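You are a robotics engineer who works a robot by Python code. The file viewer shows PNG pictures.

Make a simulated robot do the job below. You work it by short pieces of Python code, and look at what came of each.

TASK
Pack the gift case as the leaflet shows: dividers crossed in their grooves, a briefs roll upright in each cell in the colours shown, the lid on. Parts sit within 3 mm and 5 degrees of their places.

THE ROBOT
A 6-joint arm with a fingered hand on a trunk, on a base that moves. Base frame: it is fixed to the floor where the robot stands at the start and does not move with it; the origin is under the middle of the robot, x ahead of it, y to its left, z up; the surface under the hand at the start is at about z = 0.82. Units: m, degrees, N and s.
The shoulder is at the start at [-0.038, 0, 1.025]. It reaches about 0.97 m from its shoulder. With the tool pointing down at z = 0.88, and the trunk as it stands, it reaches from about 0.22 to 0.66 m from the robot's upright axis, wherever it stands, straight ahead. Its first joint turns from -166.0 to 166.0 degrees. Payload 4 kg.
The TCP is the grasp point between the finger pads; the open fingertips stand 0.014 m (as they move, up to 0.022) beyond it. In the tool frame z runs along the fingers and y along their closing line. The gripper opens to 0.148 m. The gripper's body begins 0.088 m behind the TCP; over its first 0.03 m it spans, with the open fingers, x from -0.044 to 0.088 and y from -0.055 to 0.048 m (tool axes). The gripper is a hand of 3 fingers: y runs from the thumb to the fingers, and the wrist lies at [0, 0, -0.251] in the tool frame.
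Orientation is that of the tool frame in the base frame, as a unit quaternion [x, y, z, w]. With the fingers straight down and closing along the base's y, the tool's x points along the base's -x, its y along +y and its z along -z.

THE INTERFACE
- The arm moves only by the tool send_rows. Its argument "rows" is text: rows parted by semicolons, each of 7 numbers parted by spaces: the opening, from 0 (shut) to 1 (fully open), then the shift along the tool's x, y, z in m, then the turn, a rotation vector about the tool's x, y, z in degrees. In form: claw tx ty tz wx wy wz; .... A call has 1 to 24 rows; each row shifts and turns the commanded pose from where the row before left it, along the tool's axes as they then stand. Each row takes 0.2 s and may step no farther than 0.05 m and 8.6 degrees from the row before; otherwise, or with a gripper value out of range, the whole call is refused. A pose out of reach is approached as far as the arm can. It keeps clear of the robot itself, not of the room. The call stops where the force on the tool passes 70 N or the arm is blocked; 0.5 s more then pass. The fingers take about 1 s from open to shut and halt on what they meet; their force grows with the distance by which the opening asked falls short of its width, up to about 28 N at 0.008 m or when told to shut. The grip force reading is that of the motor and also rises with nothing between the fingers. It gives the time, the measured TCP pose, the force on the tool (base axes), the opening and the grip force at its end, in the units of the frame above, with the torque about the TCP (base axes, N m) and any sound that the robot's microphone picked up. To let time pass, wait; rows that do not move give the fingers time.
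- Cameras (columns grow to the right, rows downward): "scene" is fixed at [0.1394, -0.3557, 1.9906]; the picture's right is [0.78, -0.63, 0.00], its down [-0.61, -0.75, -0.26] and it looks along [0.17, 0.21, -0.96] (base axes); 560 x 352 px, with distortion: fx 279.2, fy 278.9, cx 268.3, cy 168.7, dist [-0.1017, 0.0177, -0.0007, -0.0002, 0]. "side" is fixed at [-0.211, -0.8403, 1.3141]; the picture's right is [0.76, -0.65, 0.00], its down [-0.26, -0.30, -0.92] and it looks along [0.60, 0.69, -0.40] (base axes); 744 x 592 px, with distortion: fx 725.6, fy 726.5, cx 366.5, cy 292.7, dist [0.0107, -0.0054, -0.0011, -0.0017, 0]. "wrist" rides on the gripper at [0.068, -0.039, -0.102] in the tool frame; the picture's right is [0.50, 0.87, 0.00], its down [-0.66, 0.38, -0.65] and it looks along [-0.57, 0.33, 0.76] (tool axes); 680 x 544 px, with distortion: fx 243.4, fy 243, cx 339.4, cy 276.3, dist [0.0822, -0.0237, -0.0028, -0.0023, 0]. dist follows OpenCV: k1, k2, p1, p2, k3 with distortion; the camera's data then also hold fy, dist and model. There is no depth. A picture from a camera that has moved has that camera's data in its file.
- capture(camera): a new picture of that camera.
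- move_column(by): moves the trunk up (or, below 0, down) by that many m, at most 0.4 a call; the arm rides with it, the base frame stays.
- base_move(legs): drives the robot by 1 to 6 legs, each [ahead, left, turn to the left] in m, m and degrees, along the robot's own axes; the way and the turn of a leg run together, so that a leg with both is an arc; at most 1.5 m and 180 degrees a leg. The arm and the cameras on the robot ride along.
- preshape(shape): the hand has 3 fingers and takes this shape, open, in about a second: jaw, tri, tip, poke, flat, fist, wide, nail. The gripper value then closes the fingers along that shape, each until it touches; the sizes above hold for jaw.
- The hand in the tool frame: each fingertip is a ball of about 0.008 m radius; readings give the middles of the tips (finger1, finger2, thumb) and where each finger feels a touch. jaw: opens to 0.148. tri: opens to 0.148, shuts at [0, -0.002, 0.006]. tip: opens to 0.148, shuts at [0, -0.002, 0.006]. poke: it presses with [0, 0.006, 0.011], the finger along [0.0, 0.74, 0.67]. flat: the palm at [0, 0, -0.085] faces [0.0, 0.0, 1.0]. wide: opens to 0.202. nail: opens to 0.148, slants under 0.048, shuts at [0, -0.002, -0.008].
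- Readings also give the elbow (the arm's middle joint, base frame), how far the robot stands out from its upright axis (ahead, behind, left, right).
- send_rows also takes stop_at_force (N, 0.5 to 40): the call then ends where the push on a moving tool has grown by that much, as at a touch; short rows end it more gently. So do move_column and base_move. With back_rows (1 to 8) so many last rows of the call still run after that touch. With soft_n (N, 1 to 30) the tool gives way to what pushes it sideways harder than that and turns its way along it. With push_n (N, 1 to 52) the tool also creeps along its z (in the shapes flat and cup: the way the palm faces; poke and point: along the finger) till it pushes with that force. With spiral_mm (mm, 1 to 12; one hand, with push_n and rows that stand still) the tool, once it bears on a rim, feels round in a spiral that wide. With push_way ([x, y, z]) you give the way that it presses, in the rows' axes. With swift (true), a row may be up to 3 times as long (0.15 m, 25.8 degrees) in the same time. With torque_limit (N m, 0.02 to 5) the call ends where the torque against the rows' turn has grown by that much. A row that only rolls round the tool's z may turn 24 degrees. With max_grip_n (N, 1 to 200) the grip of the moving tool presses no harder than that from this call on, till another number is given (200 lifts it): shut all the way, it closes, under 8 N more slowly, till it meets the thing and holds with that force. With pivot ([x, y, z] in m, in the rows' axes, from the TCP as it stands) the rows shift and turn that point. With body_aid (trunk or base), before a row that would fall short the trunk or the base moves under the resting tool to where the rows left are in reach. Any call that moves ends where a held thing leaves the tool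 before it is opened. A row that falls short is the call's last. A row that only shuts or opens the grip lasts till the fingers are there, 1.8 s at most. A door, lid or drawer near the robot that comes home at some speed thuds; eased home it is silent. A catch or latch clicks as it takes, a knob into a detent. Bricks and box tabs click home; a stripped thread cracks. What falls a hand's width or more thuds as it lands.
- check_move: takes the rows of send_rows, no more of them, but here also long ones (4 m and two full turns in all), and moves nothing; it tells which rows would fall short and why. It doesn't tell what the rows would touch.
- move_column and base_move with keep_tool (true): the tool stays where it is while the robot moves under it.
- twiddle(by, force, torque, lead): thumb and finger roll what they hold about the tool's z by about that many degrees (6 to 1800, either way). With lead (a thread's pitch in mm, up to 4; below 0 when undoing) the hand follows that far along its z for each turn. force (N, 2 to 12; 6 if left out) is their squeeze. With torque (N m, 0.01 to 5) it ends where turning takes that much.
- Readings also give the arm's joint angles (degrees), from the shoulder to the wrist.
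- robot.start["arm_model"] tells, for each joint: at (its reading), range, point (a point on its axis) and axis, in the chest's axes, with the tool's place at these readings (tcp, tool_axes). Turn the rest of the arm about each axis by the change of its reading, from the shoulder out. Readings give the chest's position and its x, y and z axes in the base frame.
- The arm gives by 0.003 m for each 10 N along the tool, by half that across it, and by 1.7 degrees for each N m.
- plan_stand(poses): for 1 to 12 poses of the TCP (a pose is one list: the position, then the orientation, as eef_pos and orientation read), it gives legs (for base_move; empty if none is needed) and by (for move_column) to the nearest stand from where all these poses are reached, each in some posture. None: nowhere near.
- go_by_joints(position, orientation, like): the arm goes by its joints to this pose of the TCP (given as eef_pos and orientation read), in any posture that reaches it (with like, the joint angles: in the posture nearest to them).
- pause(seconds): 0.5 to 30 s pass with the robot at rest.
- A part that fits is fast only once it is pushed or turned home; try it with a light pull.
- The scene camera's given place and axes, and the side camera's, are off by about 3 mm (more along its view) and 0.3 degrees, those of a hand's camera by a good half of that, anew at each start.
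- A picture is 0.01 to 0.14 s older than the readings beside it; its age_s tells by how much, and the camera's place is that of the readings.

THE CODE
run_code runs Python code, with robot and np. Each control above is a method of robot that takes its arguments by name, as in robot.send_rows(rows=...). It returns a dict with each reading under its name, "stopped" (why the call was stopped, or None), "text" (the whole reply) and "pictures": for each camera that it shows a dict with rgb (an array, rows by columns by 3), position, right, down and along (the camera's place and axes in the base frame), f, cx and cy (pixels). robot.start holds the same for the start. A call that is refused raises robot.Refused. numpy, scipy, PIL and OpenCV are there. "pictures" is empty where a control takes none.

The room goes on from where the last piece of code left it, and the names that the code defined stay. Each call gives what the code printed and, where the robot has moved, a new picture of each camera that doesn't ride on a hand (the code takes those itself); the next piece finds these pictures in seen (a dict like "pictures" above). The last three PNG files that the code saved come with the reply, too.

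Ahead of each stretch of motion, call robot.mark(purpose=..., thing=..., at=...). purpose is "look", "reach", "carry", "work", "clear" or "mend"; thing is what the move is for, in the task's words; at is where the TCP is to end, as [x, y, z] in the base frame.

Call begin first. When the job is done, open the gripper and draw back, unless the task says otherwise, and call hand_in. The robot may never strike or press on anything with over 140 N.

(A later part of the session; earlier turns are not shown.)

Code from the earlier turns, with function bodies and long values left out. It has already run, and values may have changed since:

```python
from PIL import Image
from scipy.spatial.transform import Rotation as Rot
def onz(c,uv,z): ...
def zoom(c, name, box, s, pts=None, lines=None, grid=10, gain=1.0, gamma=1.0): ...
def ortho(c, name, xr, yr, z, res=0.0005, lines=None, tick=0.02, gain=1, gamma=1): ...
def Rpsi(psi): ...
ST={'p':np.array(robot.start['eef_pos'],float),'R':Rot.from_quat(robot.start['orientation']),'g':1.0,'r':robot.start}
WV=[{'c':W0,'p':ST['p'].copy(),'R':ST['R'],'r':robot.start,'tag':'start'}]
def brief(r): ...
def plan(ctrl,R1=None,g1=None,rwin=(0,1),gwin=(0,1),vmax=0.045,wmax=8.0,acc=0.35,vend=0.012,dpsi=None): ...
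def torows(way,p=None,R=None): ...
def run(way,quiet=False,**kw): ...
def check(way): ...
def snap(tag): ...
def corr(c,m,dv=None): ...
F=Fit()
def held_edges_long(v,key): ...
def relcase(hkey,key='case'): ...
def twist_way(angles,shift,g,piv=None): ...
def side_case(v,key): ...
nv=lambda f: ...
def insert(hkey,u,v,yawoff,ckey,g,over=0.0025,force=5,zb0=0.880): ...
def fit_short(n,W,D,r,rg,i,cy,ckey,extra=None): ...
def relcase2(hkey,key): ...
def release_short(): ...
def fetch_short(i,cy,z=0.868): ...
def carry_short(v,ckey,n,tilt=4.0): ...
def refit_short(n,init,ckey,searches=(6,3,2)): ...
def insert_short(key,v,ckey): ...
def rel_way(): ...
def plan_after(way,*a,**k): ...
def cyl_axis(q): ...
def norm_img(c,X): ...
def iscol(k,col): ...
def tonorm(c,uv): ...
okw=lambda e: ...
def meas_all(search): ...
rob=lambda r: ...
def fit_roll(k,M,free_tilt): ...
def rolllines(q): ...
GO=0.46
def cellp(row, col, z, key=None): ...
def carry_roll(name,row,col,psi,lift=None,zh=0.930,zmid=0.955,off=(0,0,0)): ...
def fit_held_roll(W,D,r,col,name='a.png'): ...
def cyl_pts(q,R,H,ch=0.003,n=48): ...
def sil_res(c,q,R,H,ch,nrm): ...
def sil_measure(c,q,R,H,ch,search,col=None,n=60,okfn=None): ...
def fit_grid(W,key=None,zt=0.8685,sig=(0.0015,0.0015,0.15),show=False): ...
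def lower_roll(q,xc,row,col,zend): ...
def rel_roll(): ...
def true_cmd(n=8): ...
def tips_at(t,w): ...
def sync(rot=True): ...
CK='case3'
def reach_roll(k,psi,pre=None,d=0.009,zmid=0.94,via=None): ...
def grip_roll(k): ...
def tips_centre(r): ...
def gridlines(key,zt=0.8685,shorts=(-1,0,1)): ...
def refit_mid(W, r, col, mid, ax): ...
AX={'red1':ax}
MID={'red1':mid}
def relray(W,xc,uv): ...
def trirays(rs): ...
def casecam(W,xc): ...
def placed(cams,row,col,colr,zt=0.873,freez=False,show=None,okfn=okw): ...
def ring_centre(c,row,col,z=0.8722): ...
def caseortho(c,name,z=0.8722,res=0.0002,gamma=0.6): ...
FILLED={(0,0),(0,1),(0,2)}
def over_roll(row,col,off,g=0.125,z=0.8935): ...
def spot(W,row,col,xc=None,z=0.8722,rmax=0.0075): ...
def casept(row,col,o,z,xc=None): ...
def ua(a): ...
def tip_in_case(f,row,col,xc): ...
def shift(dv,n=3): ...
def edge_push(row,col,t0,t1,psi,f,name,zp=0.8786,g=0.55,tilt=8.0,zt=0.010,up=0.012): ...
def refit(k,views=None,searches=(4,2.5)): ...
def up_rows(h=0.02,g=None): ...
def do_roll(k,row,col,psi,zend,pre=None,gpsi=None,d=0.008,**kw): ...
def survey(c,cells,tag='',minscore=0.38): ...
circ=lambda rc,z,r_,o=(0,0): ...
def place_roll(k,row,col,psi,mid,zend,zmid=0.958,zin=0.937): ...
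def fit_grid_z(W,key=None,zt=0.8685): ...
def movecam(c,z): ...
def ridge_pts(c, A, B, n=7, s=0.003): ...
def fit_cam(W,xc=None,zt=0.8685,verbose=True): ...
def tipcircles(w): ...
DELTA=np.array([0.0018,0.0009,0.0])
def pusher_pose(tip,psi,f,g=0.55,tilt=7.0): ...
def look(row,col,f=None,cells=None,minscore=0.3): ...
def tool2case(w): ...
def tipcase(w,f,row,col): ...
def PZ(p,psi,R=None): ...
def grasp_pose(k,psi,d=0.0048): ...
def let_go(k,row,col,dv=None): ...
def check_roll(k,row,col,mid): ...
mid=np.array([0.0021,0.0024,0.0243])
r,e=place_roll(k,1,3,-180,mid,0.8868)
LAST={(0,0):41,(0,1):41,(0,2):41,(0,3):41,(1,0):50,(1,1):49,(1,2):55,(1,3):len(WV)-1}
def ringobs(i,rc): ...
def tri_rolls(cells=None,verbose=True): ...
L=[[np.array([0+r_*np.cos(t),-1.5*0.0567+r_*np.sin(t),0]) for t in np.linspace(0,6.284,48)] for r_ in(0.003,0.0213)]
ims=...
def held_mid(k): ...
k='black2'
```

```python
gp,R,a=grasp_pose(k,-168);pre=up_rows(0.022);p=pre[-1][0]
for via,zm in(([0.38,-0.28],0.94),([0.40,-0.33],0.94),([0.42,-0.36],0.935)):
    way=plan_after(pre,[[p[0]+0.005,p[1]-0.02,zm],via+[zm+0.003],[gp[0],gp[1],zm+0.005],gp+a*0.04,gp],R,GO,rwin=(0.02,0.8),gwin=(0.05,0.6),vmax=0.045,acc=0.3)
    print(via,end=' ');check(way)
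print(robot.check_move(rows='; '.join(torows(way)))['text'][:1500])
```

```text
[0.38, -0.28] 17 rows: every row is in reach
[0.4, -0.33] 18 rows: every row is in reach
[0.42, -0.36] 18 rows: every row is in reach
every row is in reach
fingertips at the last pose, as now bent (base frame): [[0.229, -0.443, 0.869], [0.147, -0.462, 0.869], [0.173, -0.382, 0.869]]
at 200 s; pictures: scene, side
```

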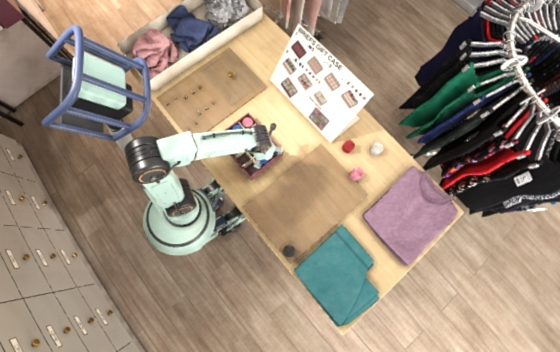

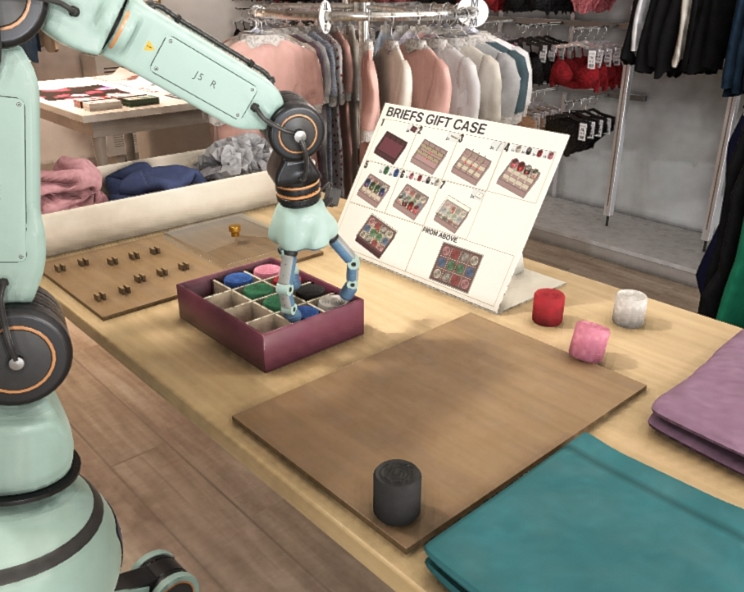

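```python
def place_roll(k,row,col,psi,mid,zend,zmid=0.958,zin=0.937,via=()):
    R=Rpsi(psi+F.x[CK][2]);o=R.apply([mid[0],mid[1],0]);tg=cellp(row,col,zin)-o;p=ST['p'].copy();a=-ST['R'].apply([0,0,1])
    way=plan([p+a*0.03,[p[0]+a[0]*0.04,p[1]+a[1]*0.04,zmid]]+[[v[0],v[1],zmid] for v in via]+[[tg[0],tg[1],zmid+0.008],tg],R,0.0,rwin=(0.1,0.85),vmax=0.045,acc=0.3,vend=0.03)
    way+=[(np.r_[tg[:2],zin+(zend-zin)*s],R,0.0) for s in(0.2,0.45,0.68,0.86,0.96,1.0)]
    assert len(way)<=24 and check(way)
    robot.mark(purpose='carry',thing=k[:-1]+' roll',at=[tg[0],tg[1],zend])
    r=run(way);return r,check_roll(k,row,col,mid)
reach_roll(k,-168,pre=up_rows(0.022),d=0.0048,via=[[0.385,-0.285,0.943]])
mid=held_mid(k)
r,e=place_roll(k,2,1,-150,mid,0.8893,via=[(0.39,-0.25)]);print(e*1000)
```

```text
17 rows: every row is in reach
t 204.2 pos [0.184, -0.429, 0.8749] psi -167.94 tilt [-0.02  0.23] F [0.5, 0.0, -0.5] T [-0.01, 0.03, 0.0] w 0.0678 ff 0.0 stop None
   cmd [ 0.1827 -0.4282  0.8748] tips [[0.0361, 0.0197, 0.0058], [-0.0376, 0.021, 0.0058], [-0.0002, -0.0425, 0.0054]] q [69.7, 13.9, 0.0, 100.5, 13.9, 61.8, 2.2]
    joints allow a turn about the tool's z of [170.0, -170.0]
t 205.7 pos [0.1844, -0.4287, 0.8751] psi -168.07 tilt [-0.01  0.11] F [0.0, -1.1, -0.2] T [0.0, -0.04, 0.02] w 0.0422 ff 7.8 stop None
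   cmd [ 0.1827 -0.4282  0.8748] tips [[0.0272, 0.0152, 0.0059], [-0.0245, 0.0149, 0.0057], [0.0003, -0.0273, 0.0062]] q [69.6, 13.9, 0.0, 100.5, 13.9, 61.8, 2.2]
    mean force [0.16, -0.08, 0.03]
    touch [[0.0214, 0.0132, 0.0055], [-0.02, 0.0121, 0.0063], [0.0004, -0.0207, 0.0064]]
    joints allow a turn about the tool's z of [170.0, -170.0]
held roll [ 0.1831 -0.4302  0.8737 -0.7991 -1.3189] in tool [-0.0016  0.0012  0.0014] [(22, 0.97), (53, 0.34)]
mid in tool [-0.0011  0.0008  0.0256] lean in tool [-1.0424  1.011 ]
tips centre+delta [3.2272 2.6496]
outline fit not used
23 rows: every row is in reach
t 210.7 pos [0.2745, 0.0437, 0.8892] psi -149.62 tilt [-0.17  0.19] F [0.6, -0.6, -0.3] T [0.0, 0.01, 0.0] w 0.0408 ff 8.1 stop None
   cmd [0.2738 0.044  0.8893] tips [[0.0262, 0.015, 0.006], [-0.0245, 0.0149, 0.0057], [0.0008, -0.026, 0.0062]] q [-10.0, -19.4, 0.0, 129.9, -2.5, 56.7, 70.6]
    touch [[0.0213, 0.0138, 0.0059], [-0.0201, 0.0122, 0.0059], [-0.0001, -0.0209, 0.0066]]
    joints allow a turn about the tool's z of [100.0, -240.0]
cam fit [ 0.01  2.12 -0.09 -0.14 -0.11  0.05] segs 11 res 0.09
roll - cell: by mid [  0.683    1.8722 864.6904] by tips [  0.5046   1.0846 883.1898] by rings [1.6 0.8] score 0.61 top z 0.8901
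down (0, 1) [-0.8  1.9] |2.1| score 0.58 slope [ 0.64 -0.57]
down (0, 2) [0.9 0.5] |1.0| score 0.47 slope [ 0.65 -1.06]
down (0, 3) [0.7 1.5] |1.7| score 0.40 slope [ 0.65 -1.54]
down (1, 1) [ 1.5 -0. ] |1.5| score 0.49 slope [ 0.17 -0.59]
down (1, 3) [ 1.5 -1.8] |2.3| score 0.51 slope [ 0.17 -1.57]
[0.9292 1.2523]
at 211 s; pictures: scene, side, g.png, a.png
```

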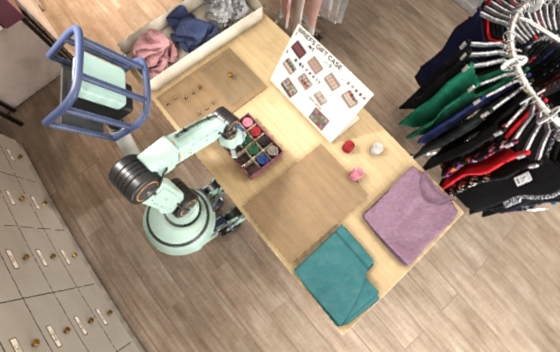

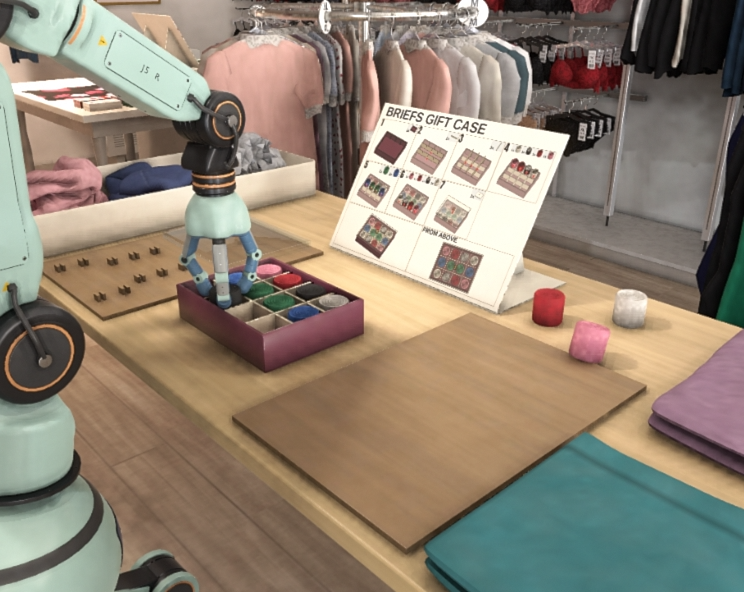

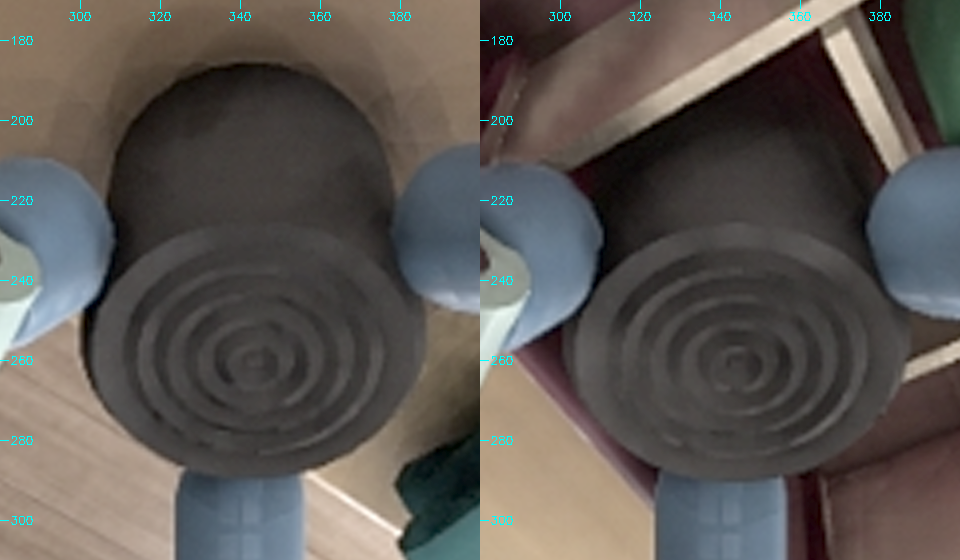

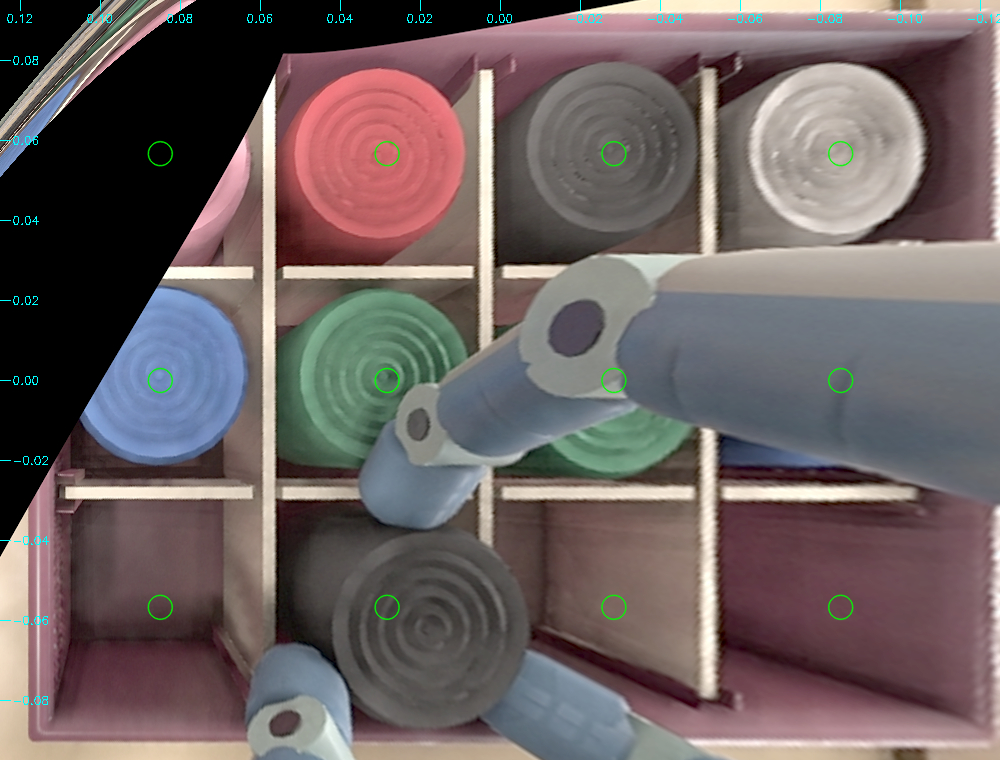

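```python
def let_go(k,row,col,dv=None):
    robot.mark(purpose='clear',thing=k[:-1]+' roll',at=list(ST['p']+[0,0,0.016]))
    p=ST['p'].copy();R=ST['R'];way=[]
    if dv is not None:
        p=p+np.array(dv);way=[(p,R,0.0),(p,R,0.0)]
    r=run(way+[(p+[0,0,0.0005],R,0.365),(p+[0,0,0.007],R,0.365),(p+[0,0,0.016],R,0.46)],quiet=True)
    FILLED.add((row,col))
    W=snap('free '+k);WV[-1]['cc']=c=fit_cam(W);LAST[row,col]=len(WV)-1
    caseortho(c,'a.png',res=0.00025);return survey(c,sorted(FILLED),'free',0.3)
let_go(k,2,1,(-0.0007,-0.0009,0));brief(ST['r'])
```

```text
cam fit [ 0.3   1.12  0.83 -0.2  -0.05 -0.  ] segs 14 res 0.15
free (0, 1) [-0.3  1.6] |1.6| score 0.50 slope [ 0.57 -0.5 ]
free (0, 2) [1.2 0.3] |1.2| score 0.37 slope [ 0.58 -0.93]
free (1, 1) [ 0.9 -0.4] |1.0| score 0.55 slope [ 0.15 -0.51]
free (1, 2) [-1.8 -1.3] |2.2| score 0.31 slope [ 0.13 -0.94]
free (2, 1) [ 1.  -3.2] |3.4| score 0.60 slope [-0.27 -0.53]
t 212.6 pos [0.2737, 0.0418, 0.9054] psi -149.51 tilt [-0.2  0.3] F [-0.6, -0.1, -0.4] T [0.06, 0.03, 0.03] w 0.0674 ff 0.1 stop None
   cmd [0.2731 0.0431 0.9053] tips [[0.0363, 0.0217, 0.0061], [-0.0362, 0.0207, 0.0058], [0.0007, -0.0418, 0.0054]] q [-10.0, -20.8, 0.0, 128.3, -2.4, 59.6, 70.5]
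    joints allow a turn about the tool's z of [100.0, -240.0]
at 213 s; pictures: scene, side, a.png
```

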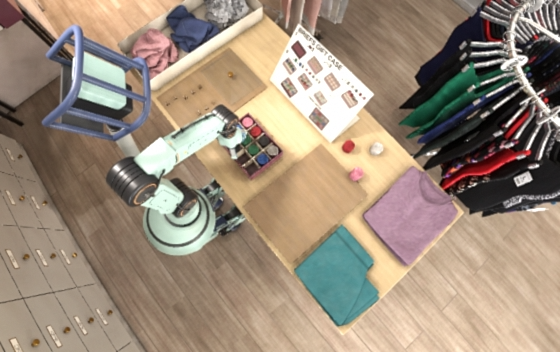

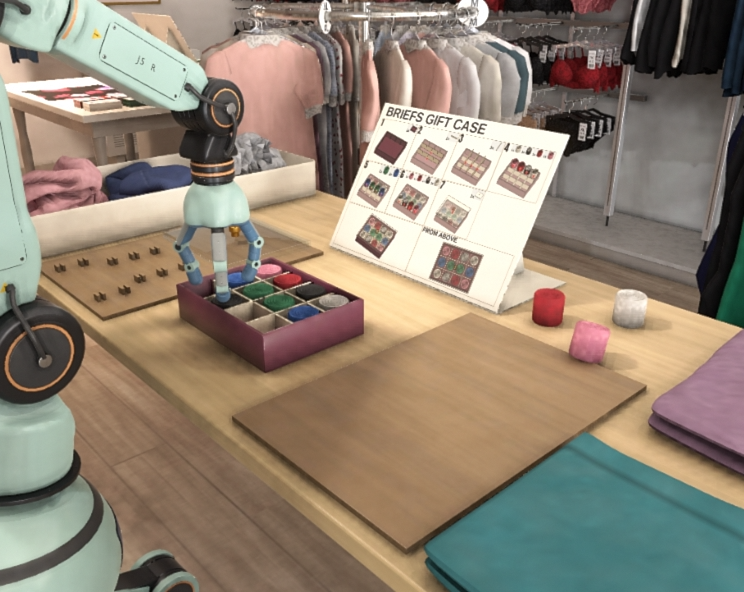

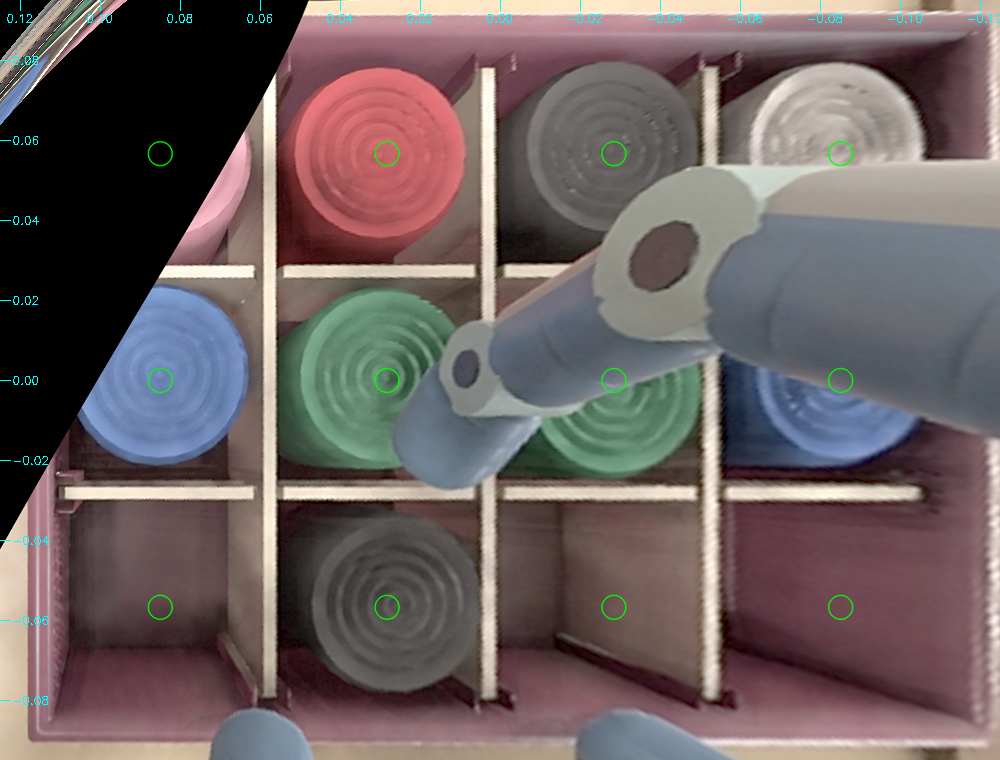

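```python
r=edge_push(2,1,(0.0093,-0.0304),(0.0075,-0.0246),-122,1,'black',zp=0.8786,tilt=9,up=0.003)
c=look(2,1,1);LAST[2,1]=len(WV)-1
```

```text
15 rows: every row is in reach
t 216.0 pos [0.2855, 0.0627, 0.8917] psi -122.60 tilt [0.21 8.86] F [0.0, -1.9, -0.4] T [-0.05, 0.02, 0.03] w 0.0819 ff 0.0 stop None
   cmd [0.2857 0.0649 0.892 ] tips [[0.0418, 0.0243, 0.0058], [-0.0443, 0.0265, 0.0064], [-0.0001, -0.0481, 0.0061]] q [-5.5, -18.4, 0.0, 128.8, 9.2, 55.7, 32.4]
    touch [None, [-0.0468, 0.0218, 0.0154], None]
    joints allow a turn about the tool's z of [140.0, -200.0]
cam fit [ 0.73 -0.97  0.97 -0.09  0.06 -0.03] segs 15 res 0.15
tip [  8.3259 -30.6639 878.7117]
 (0, 0) [-1.1 -0.2] |1.1| score 0.54 slope [ 0.76 -0.19]
 (1, 0) [ 1.2 -0. ] |1.2| score 0.30 slope [ 0.34 -0.19]
 (1, 1) [ 1.  -0.1] |1.0| score 0.68 slope [ 0.34 -0.62]
 (1, 2) [-1.7 -0.7] |1.8| score 0.49 slope [ 0.32 -1.06]
 (2, 1) [ 1.1 -2.4] |2.6| score 0.45 slope [-0.09 -0.64]
at 216 s; pictures: scene, side, a.png
```

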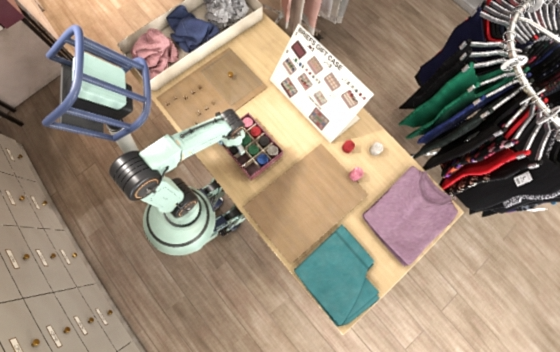

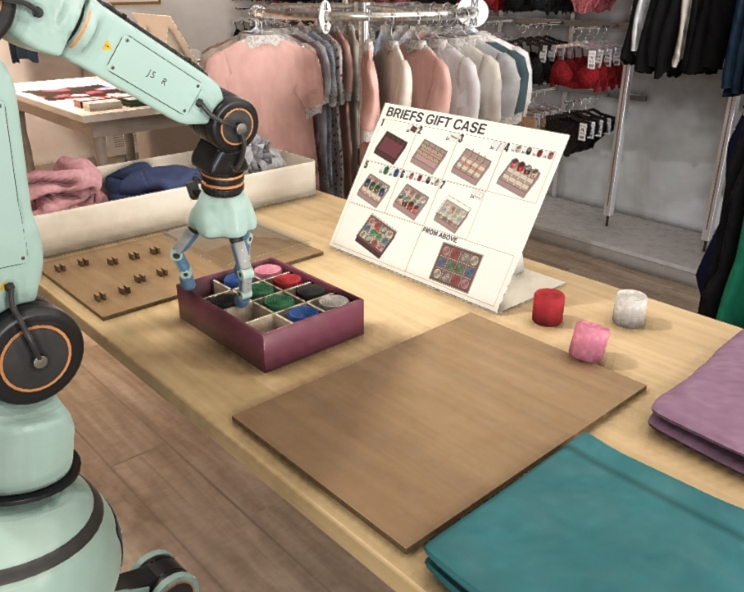

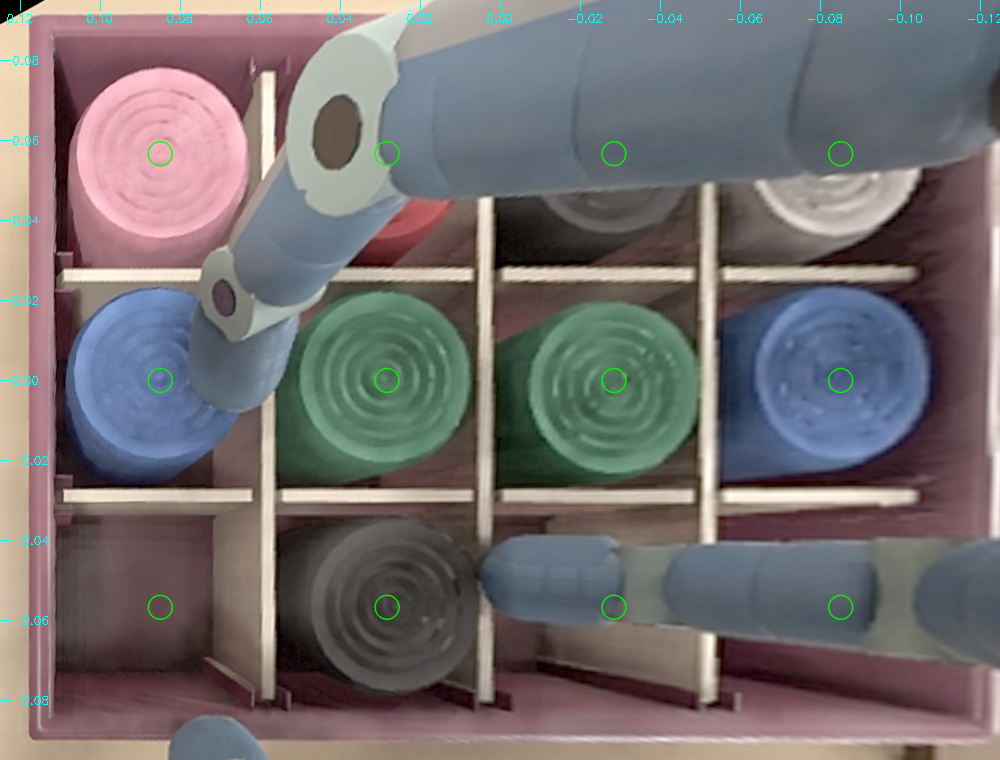

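```python
p=ST['p'].copy();R=ST['R'];g=ST['g']
way=[(p+np.array(d)*1e-3,R,g) for d in((0.6,-2.5,0.3),(0.8,-3.5,1.4),(0.5,-2.2,1.3),(0.2,-1.0,1.2),(0,0,1.2),(-0.1,0.4,1.2))]
r=run(way);c=look(2,1,1);LAST[2,1]=len(WV)-1
```

```text
t 217.4 pos [0.2853, 0.0639, 0.8934] psi -122.61 tilt [0.25 9.01] F [0.2, -0.8, 0.9] T [-0.01, 0.0, 0.0] w 0.0805 ff 0.0 stop None
   cmd [0.2856 0.0653 0.8932] tips [[0.0418, 0.0243, 0.0058], [-0.0423, 0.0243, 0.006], [-0.0001, -0.0481, 0.0061]] q [-5.6, -18.5, 0.0, 128.7, 9.3, 55.9, 32.5]
    joints allow a turn about the tool's z of [140.0, -200.0]
cam fit [ 1.05  0.39 -0.69 -0.07  0.03 -0.07] segs 15 res 0.12
tip [  7.65   -25.2838 879.4247]
 (0, 0) [-1.2 -0.1] |1.2| score 0.53 slope [ 0.75 -0.19]
 (1, 0) [ 1.1 -0.3] |1.1| score 0.32 slope [ 0.34 -0.2 ]
 (1, 1) [ 1. -0.] |1.0| score 0.67 slope [ 0.34 -0.62]
 (1, 2) [-1.7 -0.6] |1.8| score 0.53 slope [ 0.32 -1.05]
 (2, 1) [ 0.7 -0.8] |1.1| score 0.50 slope [-0.09 -0.63]
at 217 s; pictures: scene, side, a.png
```

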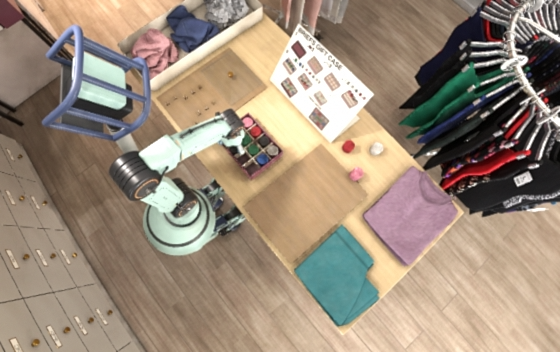

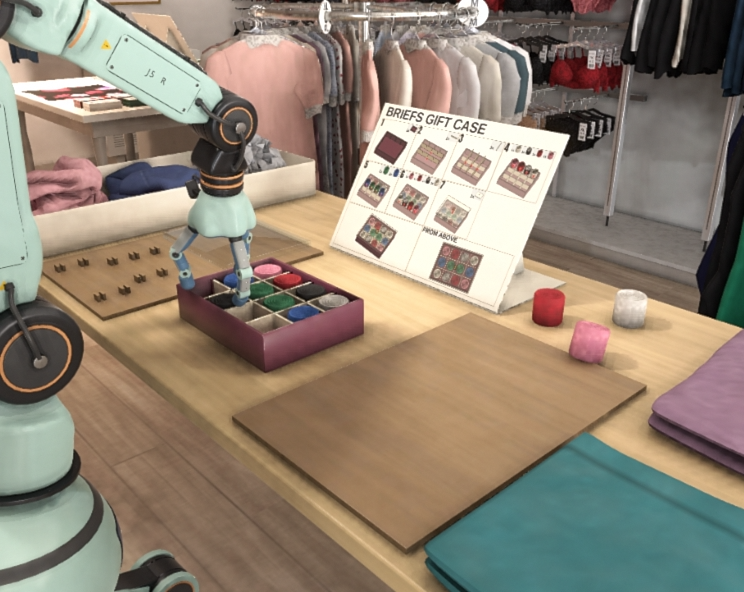

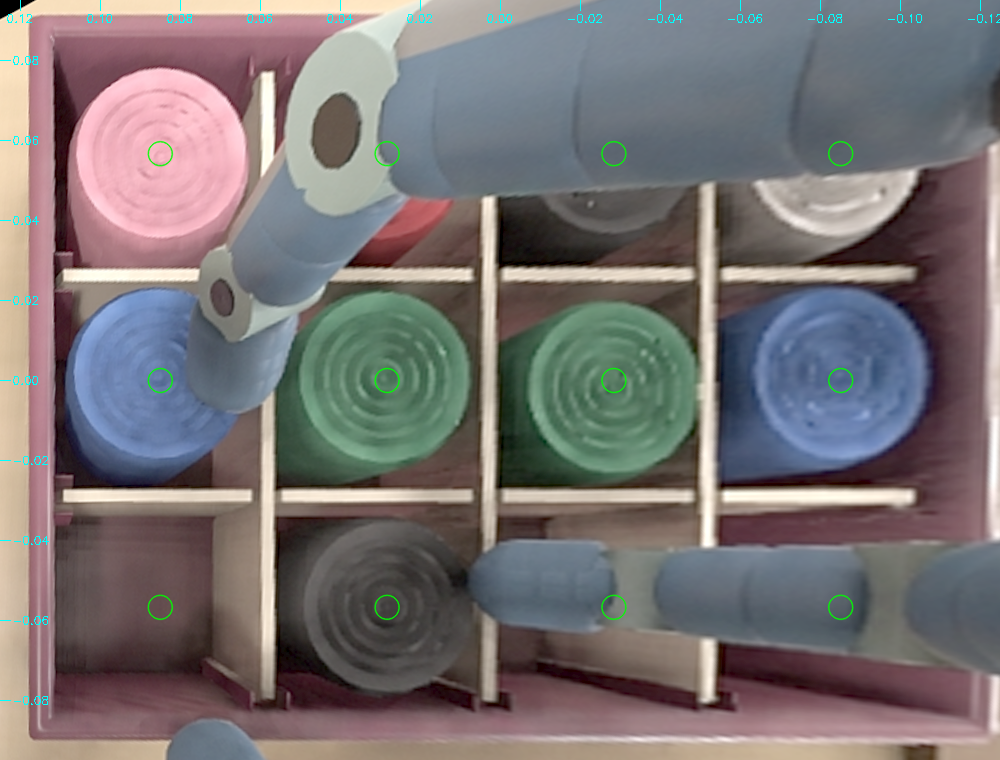

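```python
D=seen['side'];d=corr(D,F.x['dm']);r=ST['r']
print({k_:r[k_] for k_ in('chest position','chest axes','stands out','robot x, y, heading')})
zoom(D,'a.png',(0,270,420,592),3,grid=20,gamma=0.8)
S=seen['scene'];zoom(S,'b.png',(40,20,400,340),3.4,grid=20,gamma=0.8)
```

```text
{'chest position': [-0.0559, -0.0003, 0.9289], 'chest axes': [[0.9741, 0.0, -0.2263], [0.0, 1.0, 0.0], [0.2263, 0.0, 0.9741]], 'stands out': [0.359, 0.316, 0.352, 0.26], 'robot x, y, heading': [-0.0005, 0.0031, 0.1]}
at 217 s; pictures: a.png, b.png
```

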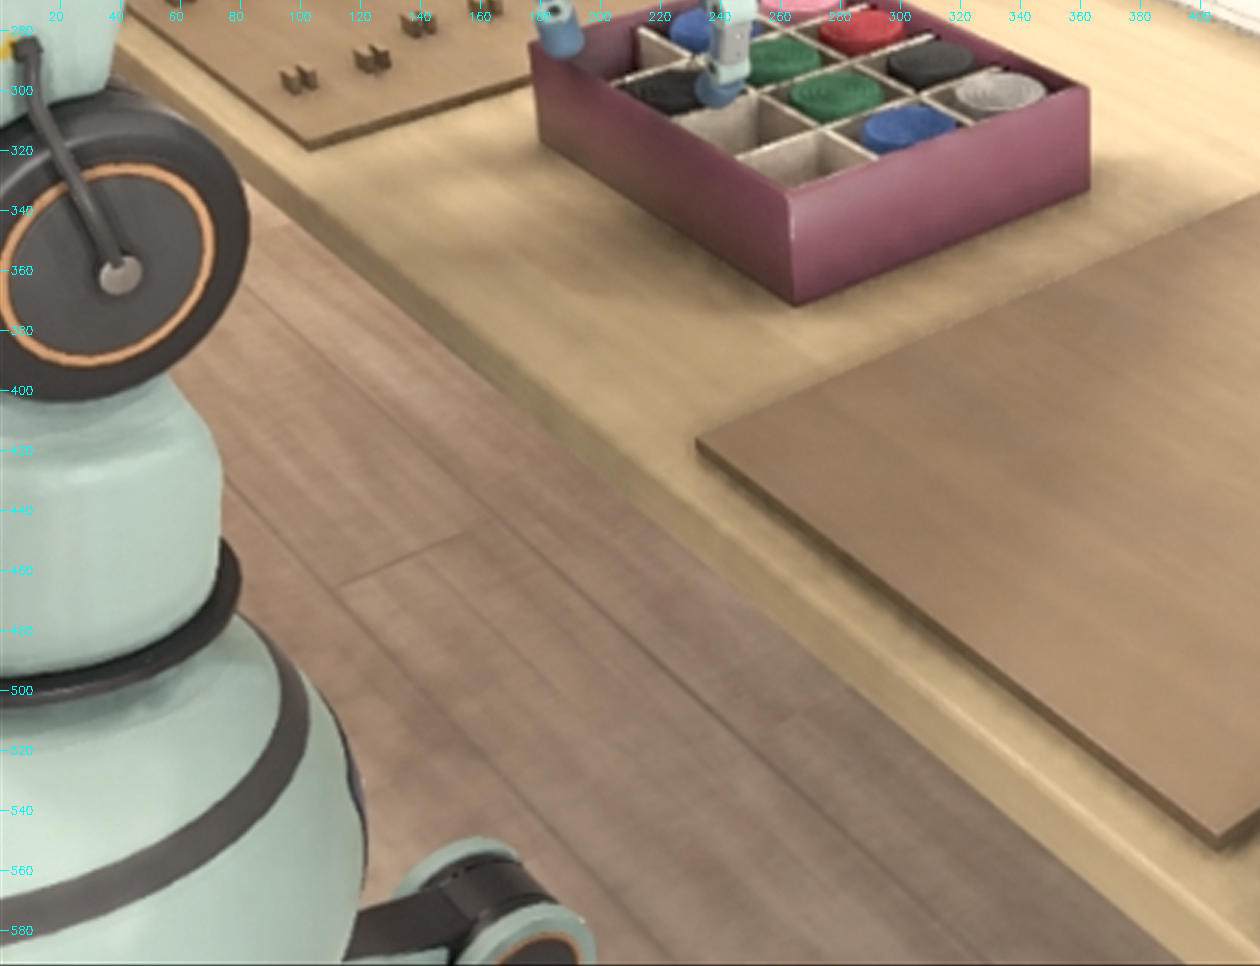

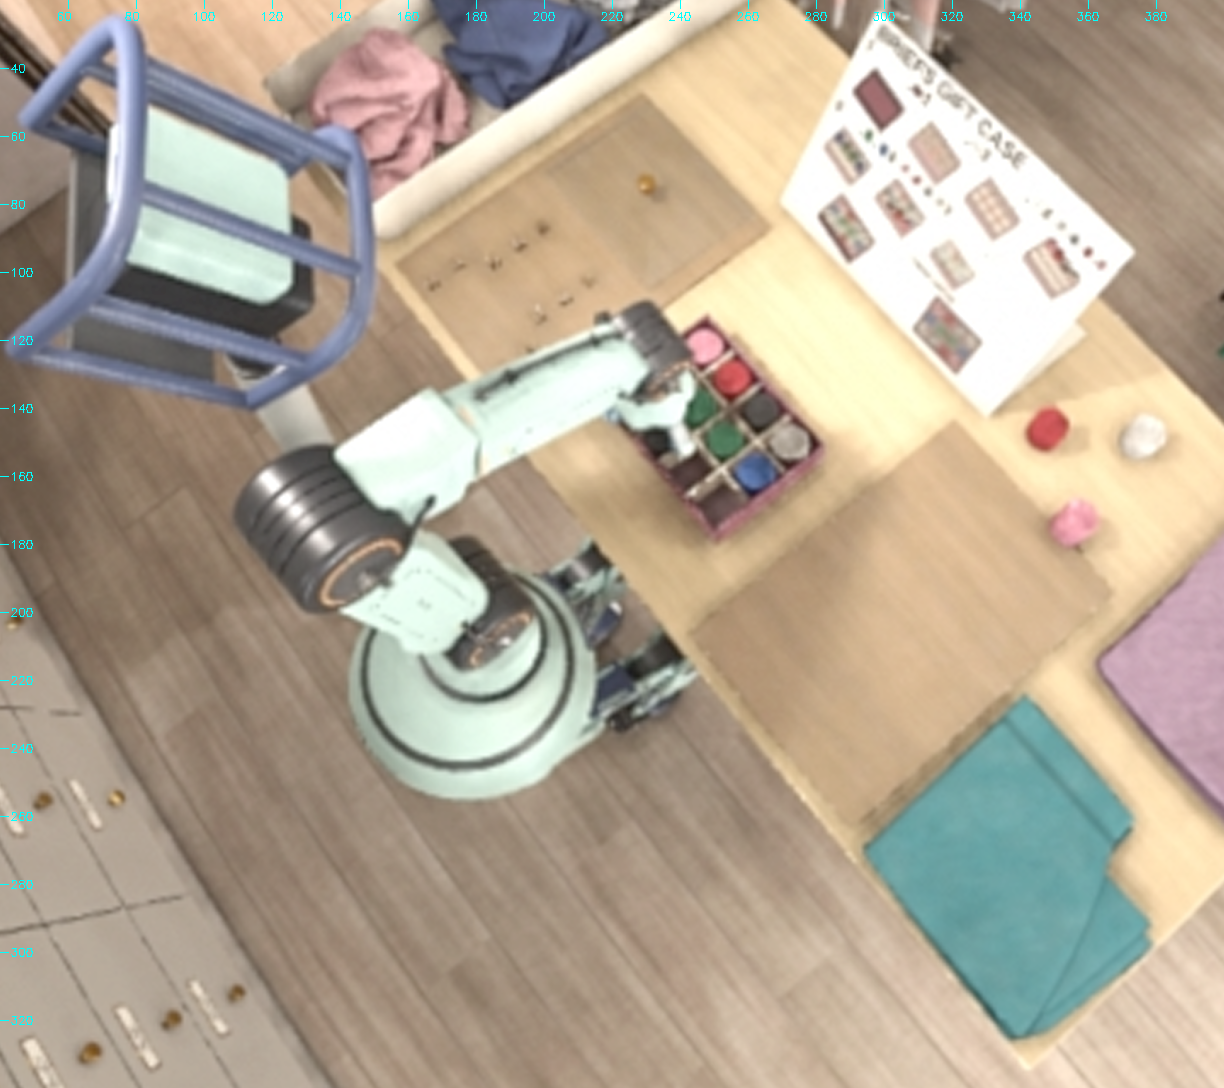

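```python
C0=np.array(r['chest position']);Xc,Yc,Zc=np.array(r['chest axes'])
def rayd(c,uv):
    X=onz(c,uv,0.0);v=np.asarray(X).reshape(3)-c['position'];return v/np.linalg.norm(v)
for nm,uv,off in(('housing',(74,425),0.03),('housing',(73,447),0.03),('ring',(80,463),0.03),('sphere',(92,487),0.0),('sphere',(106,502),0.0),('sphere',(117,520),0.0),('sphere',(122.5,548),0.0),('sphere',(118,578),0.0)):
  for off in(0,0.03):
    A=C0+off*Xc;v=rayd(d,uv);n=np.cross(v,Zc);n/=np.linalg.norm(n);rad=abs((d['position']-A)@n)
    t=np.linalg.lstsq(np.c_[Zc,-v],d['position']-A,rcond=None)[0];Pc=A+Zc*t[0]
    print(nm,uv,'off',off,'r %.3f'%rad,'centre',np.round(Pc,3),'front',np.round(Pc+rad*Xc,3))
for uv in((104,333),(200,410),(300,490),(400,572)): print('top edge',onz(d,uv,0.818))
for uv in((84,331),(160,395),(260,482),(390,589)):
    v=rayd(d,uv);print('bottom edge',[np.round(d['position']+v*(x-d['position'][0])/v[0],3) for x in(0.135,0.14)])
gW=grasp_pose('white2',-135);gR=grasp_pose('red2',-150);gP=grasp_pose('pink2',-150)
ps=[PZ(gW[0],0,gW[1]),PZ(gW[0]+[0,0,0.03],0,gW[1]),PZ(gR[0],0,gR[1]),PZ(gP[0],0,gP[1]),PZ(cellp(2,0,0.89),-135),PZ(cellp(2,3,0.89),-165),PZ(cellp(2,2,0.89),-150)]
print(robot.plan_stand(poses=ps)['text'])
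print(robot.plan_stand(poses=ps+[PZ([0.48,0.352,0.862],-90)])['text'])
```

```text
housing (74, 425) off 0 r 0.099 centre [-0.079 -0.     0.828] front [ 0.017 -0.     0.805]
housing (74, 425) off 0.03 r 0.071 centre [-0.051 -0.     0.815] front [ 0.018 -0.     0.799]
housing (73, 447) off 0 r 0.100 centre [-0.086 -0.     0.799] front [ 0.011 -0.     0.776]
housing (73, 447) off 0.03 r 0.072 centre [-0.058 -0.     0.786] front [ 0.012 -0.     0.769]
ring (80, 463) off 0 r 0.109 centre [-0.091 -0.     0.777] front [ 0.015 -0.     0.753]
ring (80, 463) off 0.03 r 0.081 centre [-0.063 -0.     0.764] front [ 0.016 -0.     0.746]
sphere (92, 487) off 0 r 0.125 centre [-0.099 -0.     0.745] front [ 0.024 -0.     0.717]
sphere (92, 487) off 0.03 r 0.098 centre [-0.071 -0.     0.731] front [ 0.025 -0.     0.709]
sphere (106, 502) off 0 r 0.144 centre [-0.103 -0.     0.726] front [ 0.037 -0.     0.693]
sphere (106, 502) off 0.03 r 0.117 centre [-0.076 -0.     0.711] front [ 0.038 -0.     0.685]
sphere (117, 520) off 0 r 0.159 centre [-0.109 -0.     0.702] front [ 0.046 -0.     0.666]
sphere (117, 520) off 0.03 r 0.132 centre [-0.081 -0.     0.686] front [ 0.047 -0.     0.656]
sphere (122.5, 548) off 0 r 0.169 centre [-0.118 -0.     0.662] front [ 0.047 -0.     0.624]
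sphere (122.5, 548) off 0.03 r 0.143 centre [-0.091 -0.     0.646] front [ 0.048 -0.     0.614]
sphere (118, 578) off 0 r 0.167 centre [-0.128 -0.     0.617] front [ 0.035 -0.     0.58 ]
sphere (118, 578) off 0.03 r 0.141 centre [-0.101 -0.     0.6  ] front [ 0.036 -0.     0.569]
top edge [0.1312 0.1577 0.818 ]
top edge [ 0.1345 -0.1256  0.818 ]
top edge [ 0.1372 -0.3311  0.818 ]
top edge [ 0.1376 -0.4832  0.818 ]
bottom edge [array([0.135, 0.259, 0.782]), array([0.14 , 0.274, 0.774])]
bottom edge [array([ 0.135, -0.009,  0.785]), array([0.14 , 0.003, 0.778])]
bottom edge [array([ 0.135, -0.255,  0.784]), array([ 0.14 , -0.247,  0.777])]
bottom edge [array([ 0.135, -0.473,  0.792]), array([ 0.14 , -0.468,  0.784])]
legs: [[0.15, -0.225, 0.0]]
by: 0.0
legs: None
by: None
at 217 s; pictures: scene, side
```

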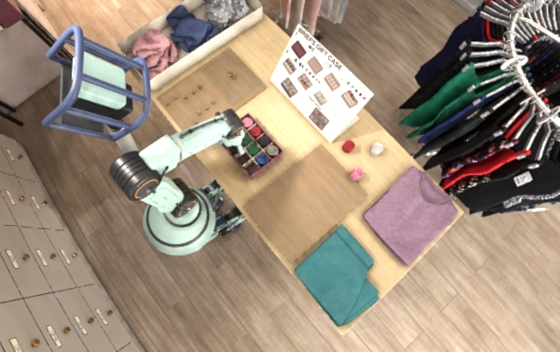

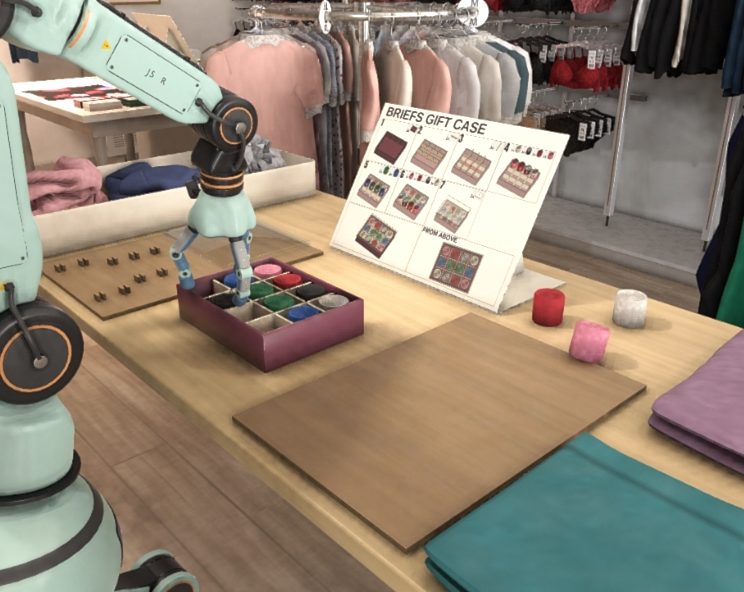

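```python
s=corr(seen['scene'],F.x['sm'])
def tri2(c1,u1,c2,u2):
    v1,v2=rayd(c1,u1),rayd(c2,u2);t=np.linalg.lstsq(np.c_[v1,-v2],c2['position']-c1['position'],rcond=None)[0]
    A,B=c1['position']+t[0]*v1,c2['position']+t[1]*v2;return (A+B)/2,np.linalg.norm(A-B)
for nm,a_,b_ in(('BL',(270,79),(331,245)),('BR',(331,141),(497,311)),('TR',(373,94),(570,133)),('TL',(299,27),(386,103)),('foot',(358,117),(565,283))):
    print(nm,tri2(s,a_,d,b_))
for k in('white2','red2','pink2'): refit(k)
zoom(seen['side'],'a.png',(470,240,680,400),5,grid=20,gamma=0.8)
```

```text
BL (array([0.631 , 0.234 , 0.8187]), np.float64(0.003537446823819924))
BR (array([ 0.6411, -0.1864,  0.8192]), np.float64(0.009991774982309609))
TR (array([ 0.7825, -0.1879,  1.0847]), np.float64(0.0033173215373351757))
TL (array([0.7662, 0.2199, 1.0836]), np.float64(0.00729149149638899))
foot (array([ 0.8298, -0.1799,  0.8128]), np.float64(0.001258558210667503))
white2 [ 0.7586 -0.3419  0.8666 -0.1291  0.0173] {'D0': (45, 0.8), 'W23': (31, 0.7), 'V28': (42, 0.3), 'V30': (20, 0.3)}
red2 [ 0.6697 -0.2559  0.866  -0.2292  0.1048] {'D0': (50, 0.5), 'S0': (12, 0.8), 'W0': (42, 0.1), 'W3': (33, 0.2), 'W11': (27, 0.2), 'W23': (28, 0.3), 'V23': (16, 0.1), 'V25': (15, 0.4), 'V26': (13, 0.2), 'V28': (32, 0.7), 'V29': (22, 0.5), 'V30': (42, 0.2), 'V31': (17, 0.1), 'V32': (17, 0.3), 'V37': (34, 0.2), 'V38': (35, 0.7), 'V39': (18, 0.2), 'V40': (16, 0.5)}
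pink2 [ 0.6157 -0.3674  0.8697 15.1895  0.0002] {'D0': (46, 0.5), 'V31': (18, 0.6), 'V32': (17, 0.3), 'V37': (14, 0.5), 'V38': (13, 0.5), 'V39': (24, 0.6)}
at 217 s; pictures: a.png
```

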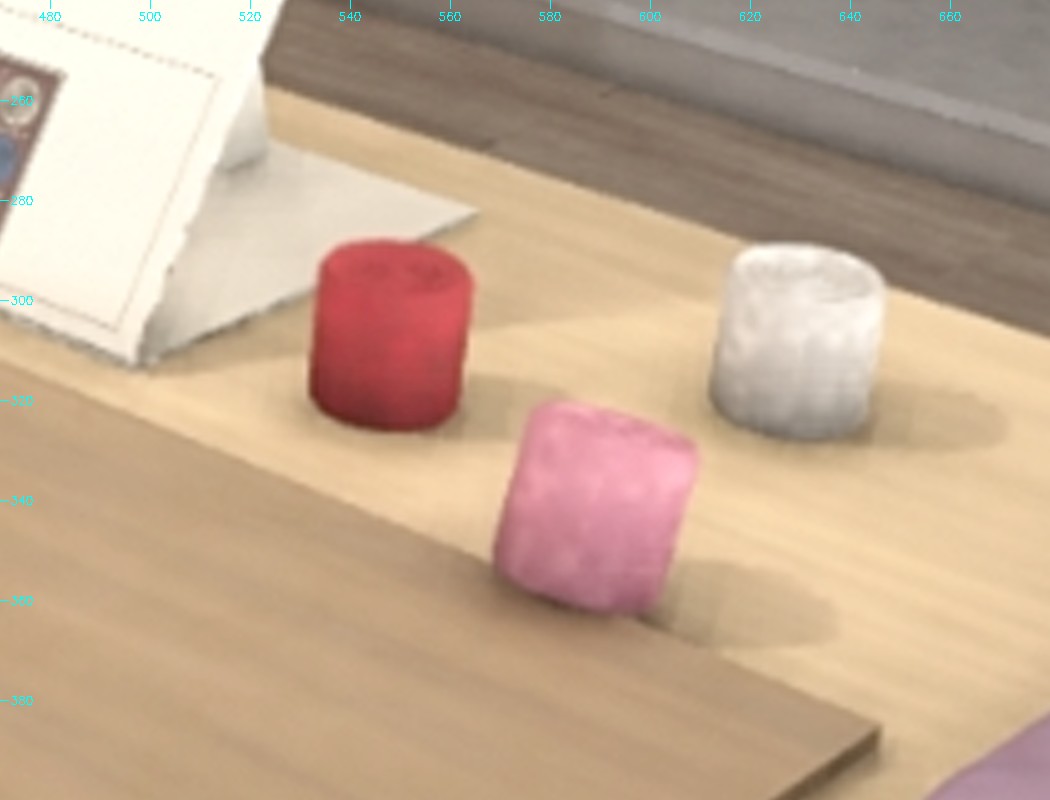

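```python
k='white2'
robot.mark(purpose='reach',thing='white roll',at=[0.758,-0.342,0.867])
p=ST['p'].copy()
way=plan_after(up_rows(0.02),[[p[0]+0.005,p[1]-0.003,0.945],[0.35,0.03,0.955]],Rpsi(-135),GO,rwin=(0.0,1),gwin=(0.05,0.6),vmax=0.04,acc=0.4)
assert check(way);run(way)
r=robot.base_move(legs=[[0.10,-0.26,0]]);ST['r']=r;print(r['text'])
ST['p']=np.array(r['eef_pos']);ST['R']=Rot.from_quat(r['orientation']);sync()
W=snap('after drive')
zoom(W,'a.png',(0,0,680,544),1.6,grid=40)
```

```text
7 rows: every row is in reach
t 219.1 pos [0.3518, 0.0295, 0.955] psi -134.97 tilt [-0.02 -0.26] F [-1.3, -0.4, 0.7] T [0.0, 0.02, 0.01] w 0.0683 ff 0.0 stop None
   cmd [0.35  0.03  0.955] tips [[0.0373, 0.0213, 0.0052], [-0.0366, 0.0213, 0.0046], [-0.0002, -0.042, 0.0054]] q [-5.5, -12.0, 0.0, 110.3, -1.4, 68.9, 50.9]
    joints allow a turn about the tool's z of [120.0, -220.0]
clock: 222.0
eef_pos: [0.4521, -0.2263, 0.9553]
orientation: [0.924, 0.382, 0.0, 0.001]
contact_force: [0.3, 0.5, -0.2]
torque: [-0.01, 0.0, 0.0]
width: 0.0689
finger_force: 0.1
shape: jaw
fingertips: [[0.0373, 0.0213, 0.0052], [-0.0366, 0.0213, 0.0046], [-0.0002, -0.042, 0.0054]]
joint angles: [-5.7, -12.1, 0.0, 110.4, -1.5, 68.7, 51.0]
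elbow: [0.1155, -0.2614, 1.2949]
trunk travel left (down, up): [-0.076, 0.241]
robot x, y, heading: [0.1002, -0.254, -0.3]
stands out: [0.427, 0.317, 0.352, 0.26]
chest position: [0.0445, -0.2564, 0.929]
chest axes: [[0.9741, -0.0026, -0.2263], [0.0025, 1.0, -0.0003], [0.2263, -0.0002, 0.9741]]
rot off [0.001  0.1091 0.001 ]
pos off [ 0.1035 -0.3724 -1.1148]
at 222 s; pictures: scene, side, a.png
```

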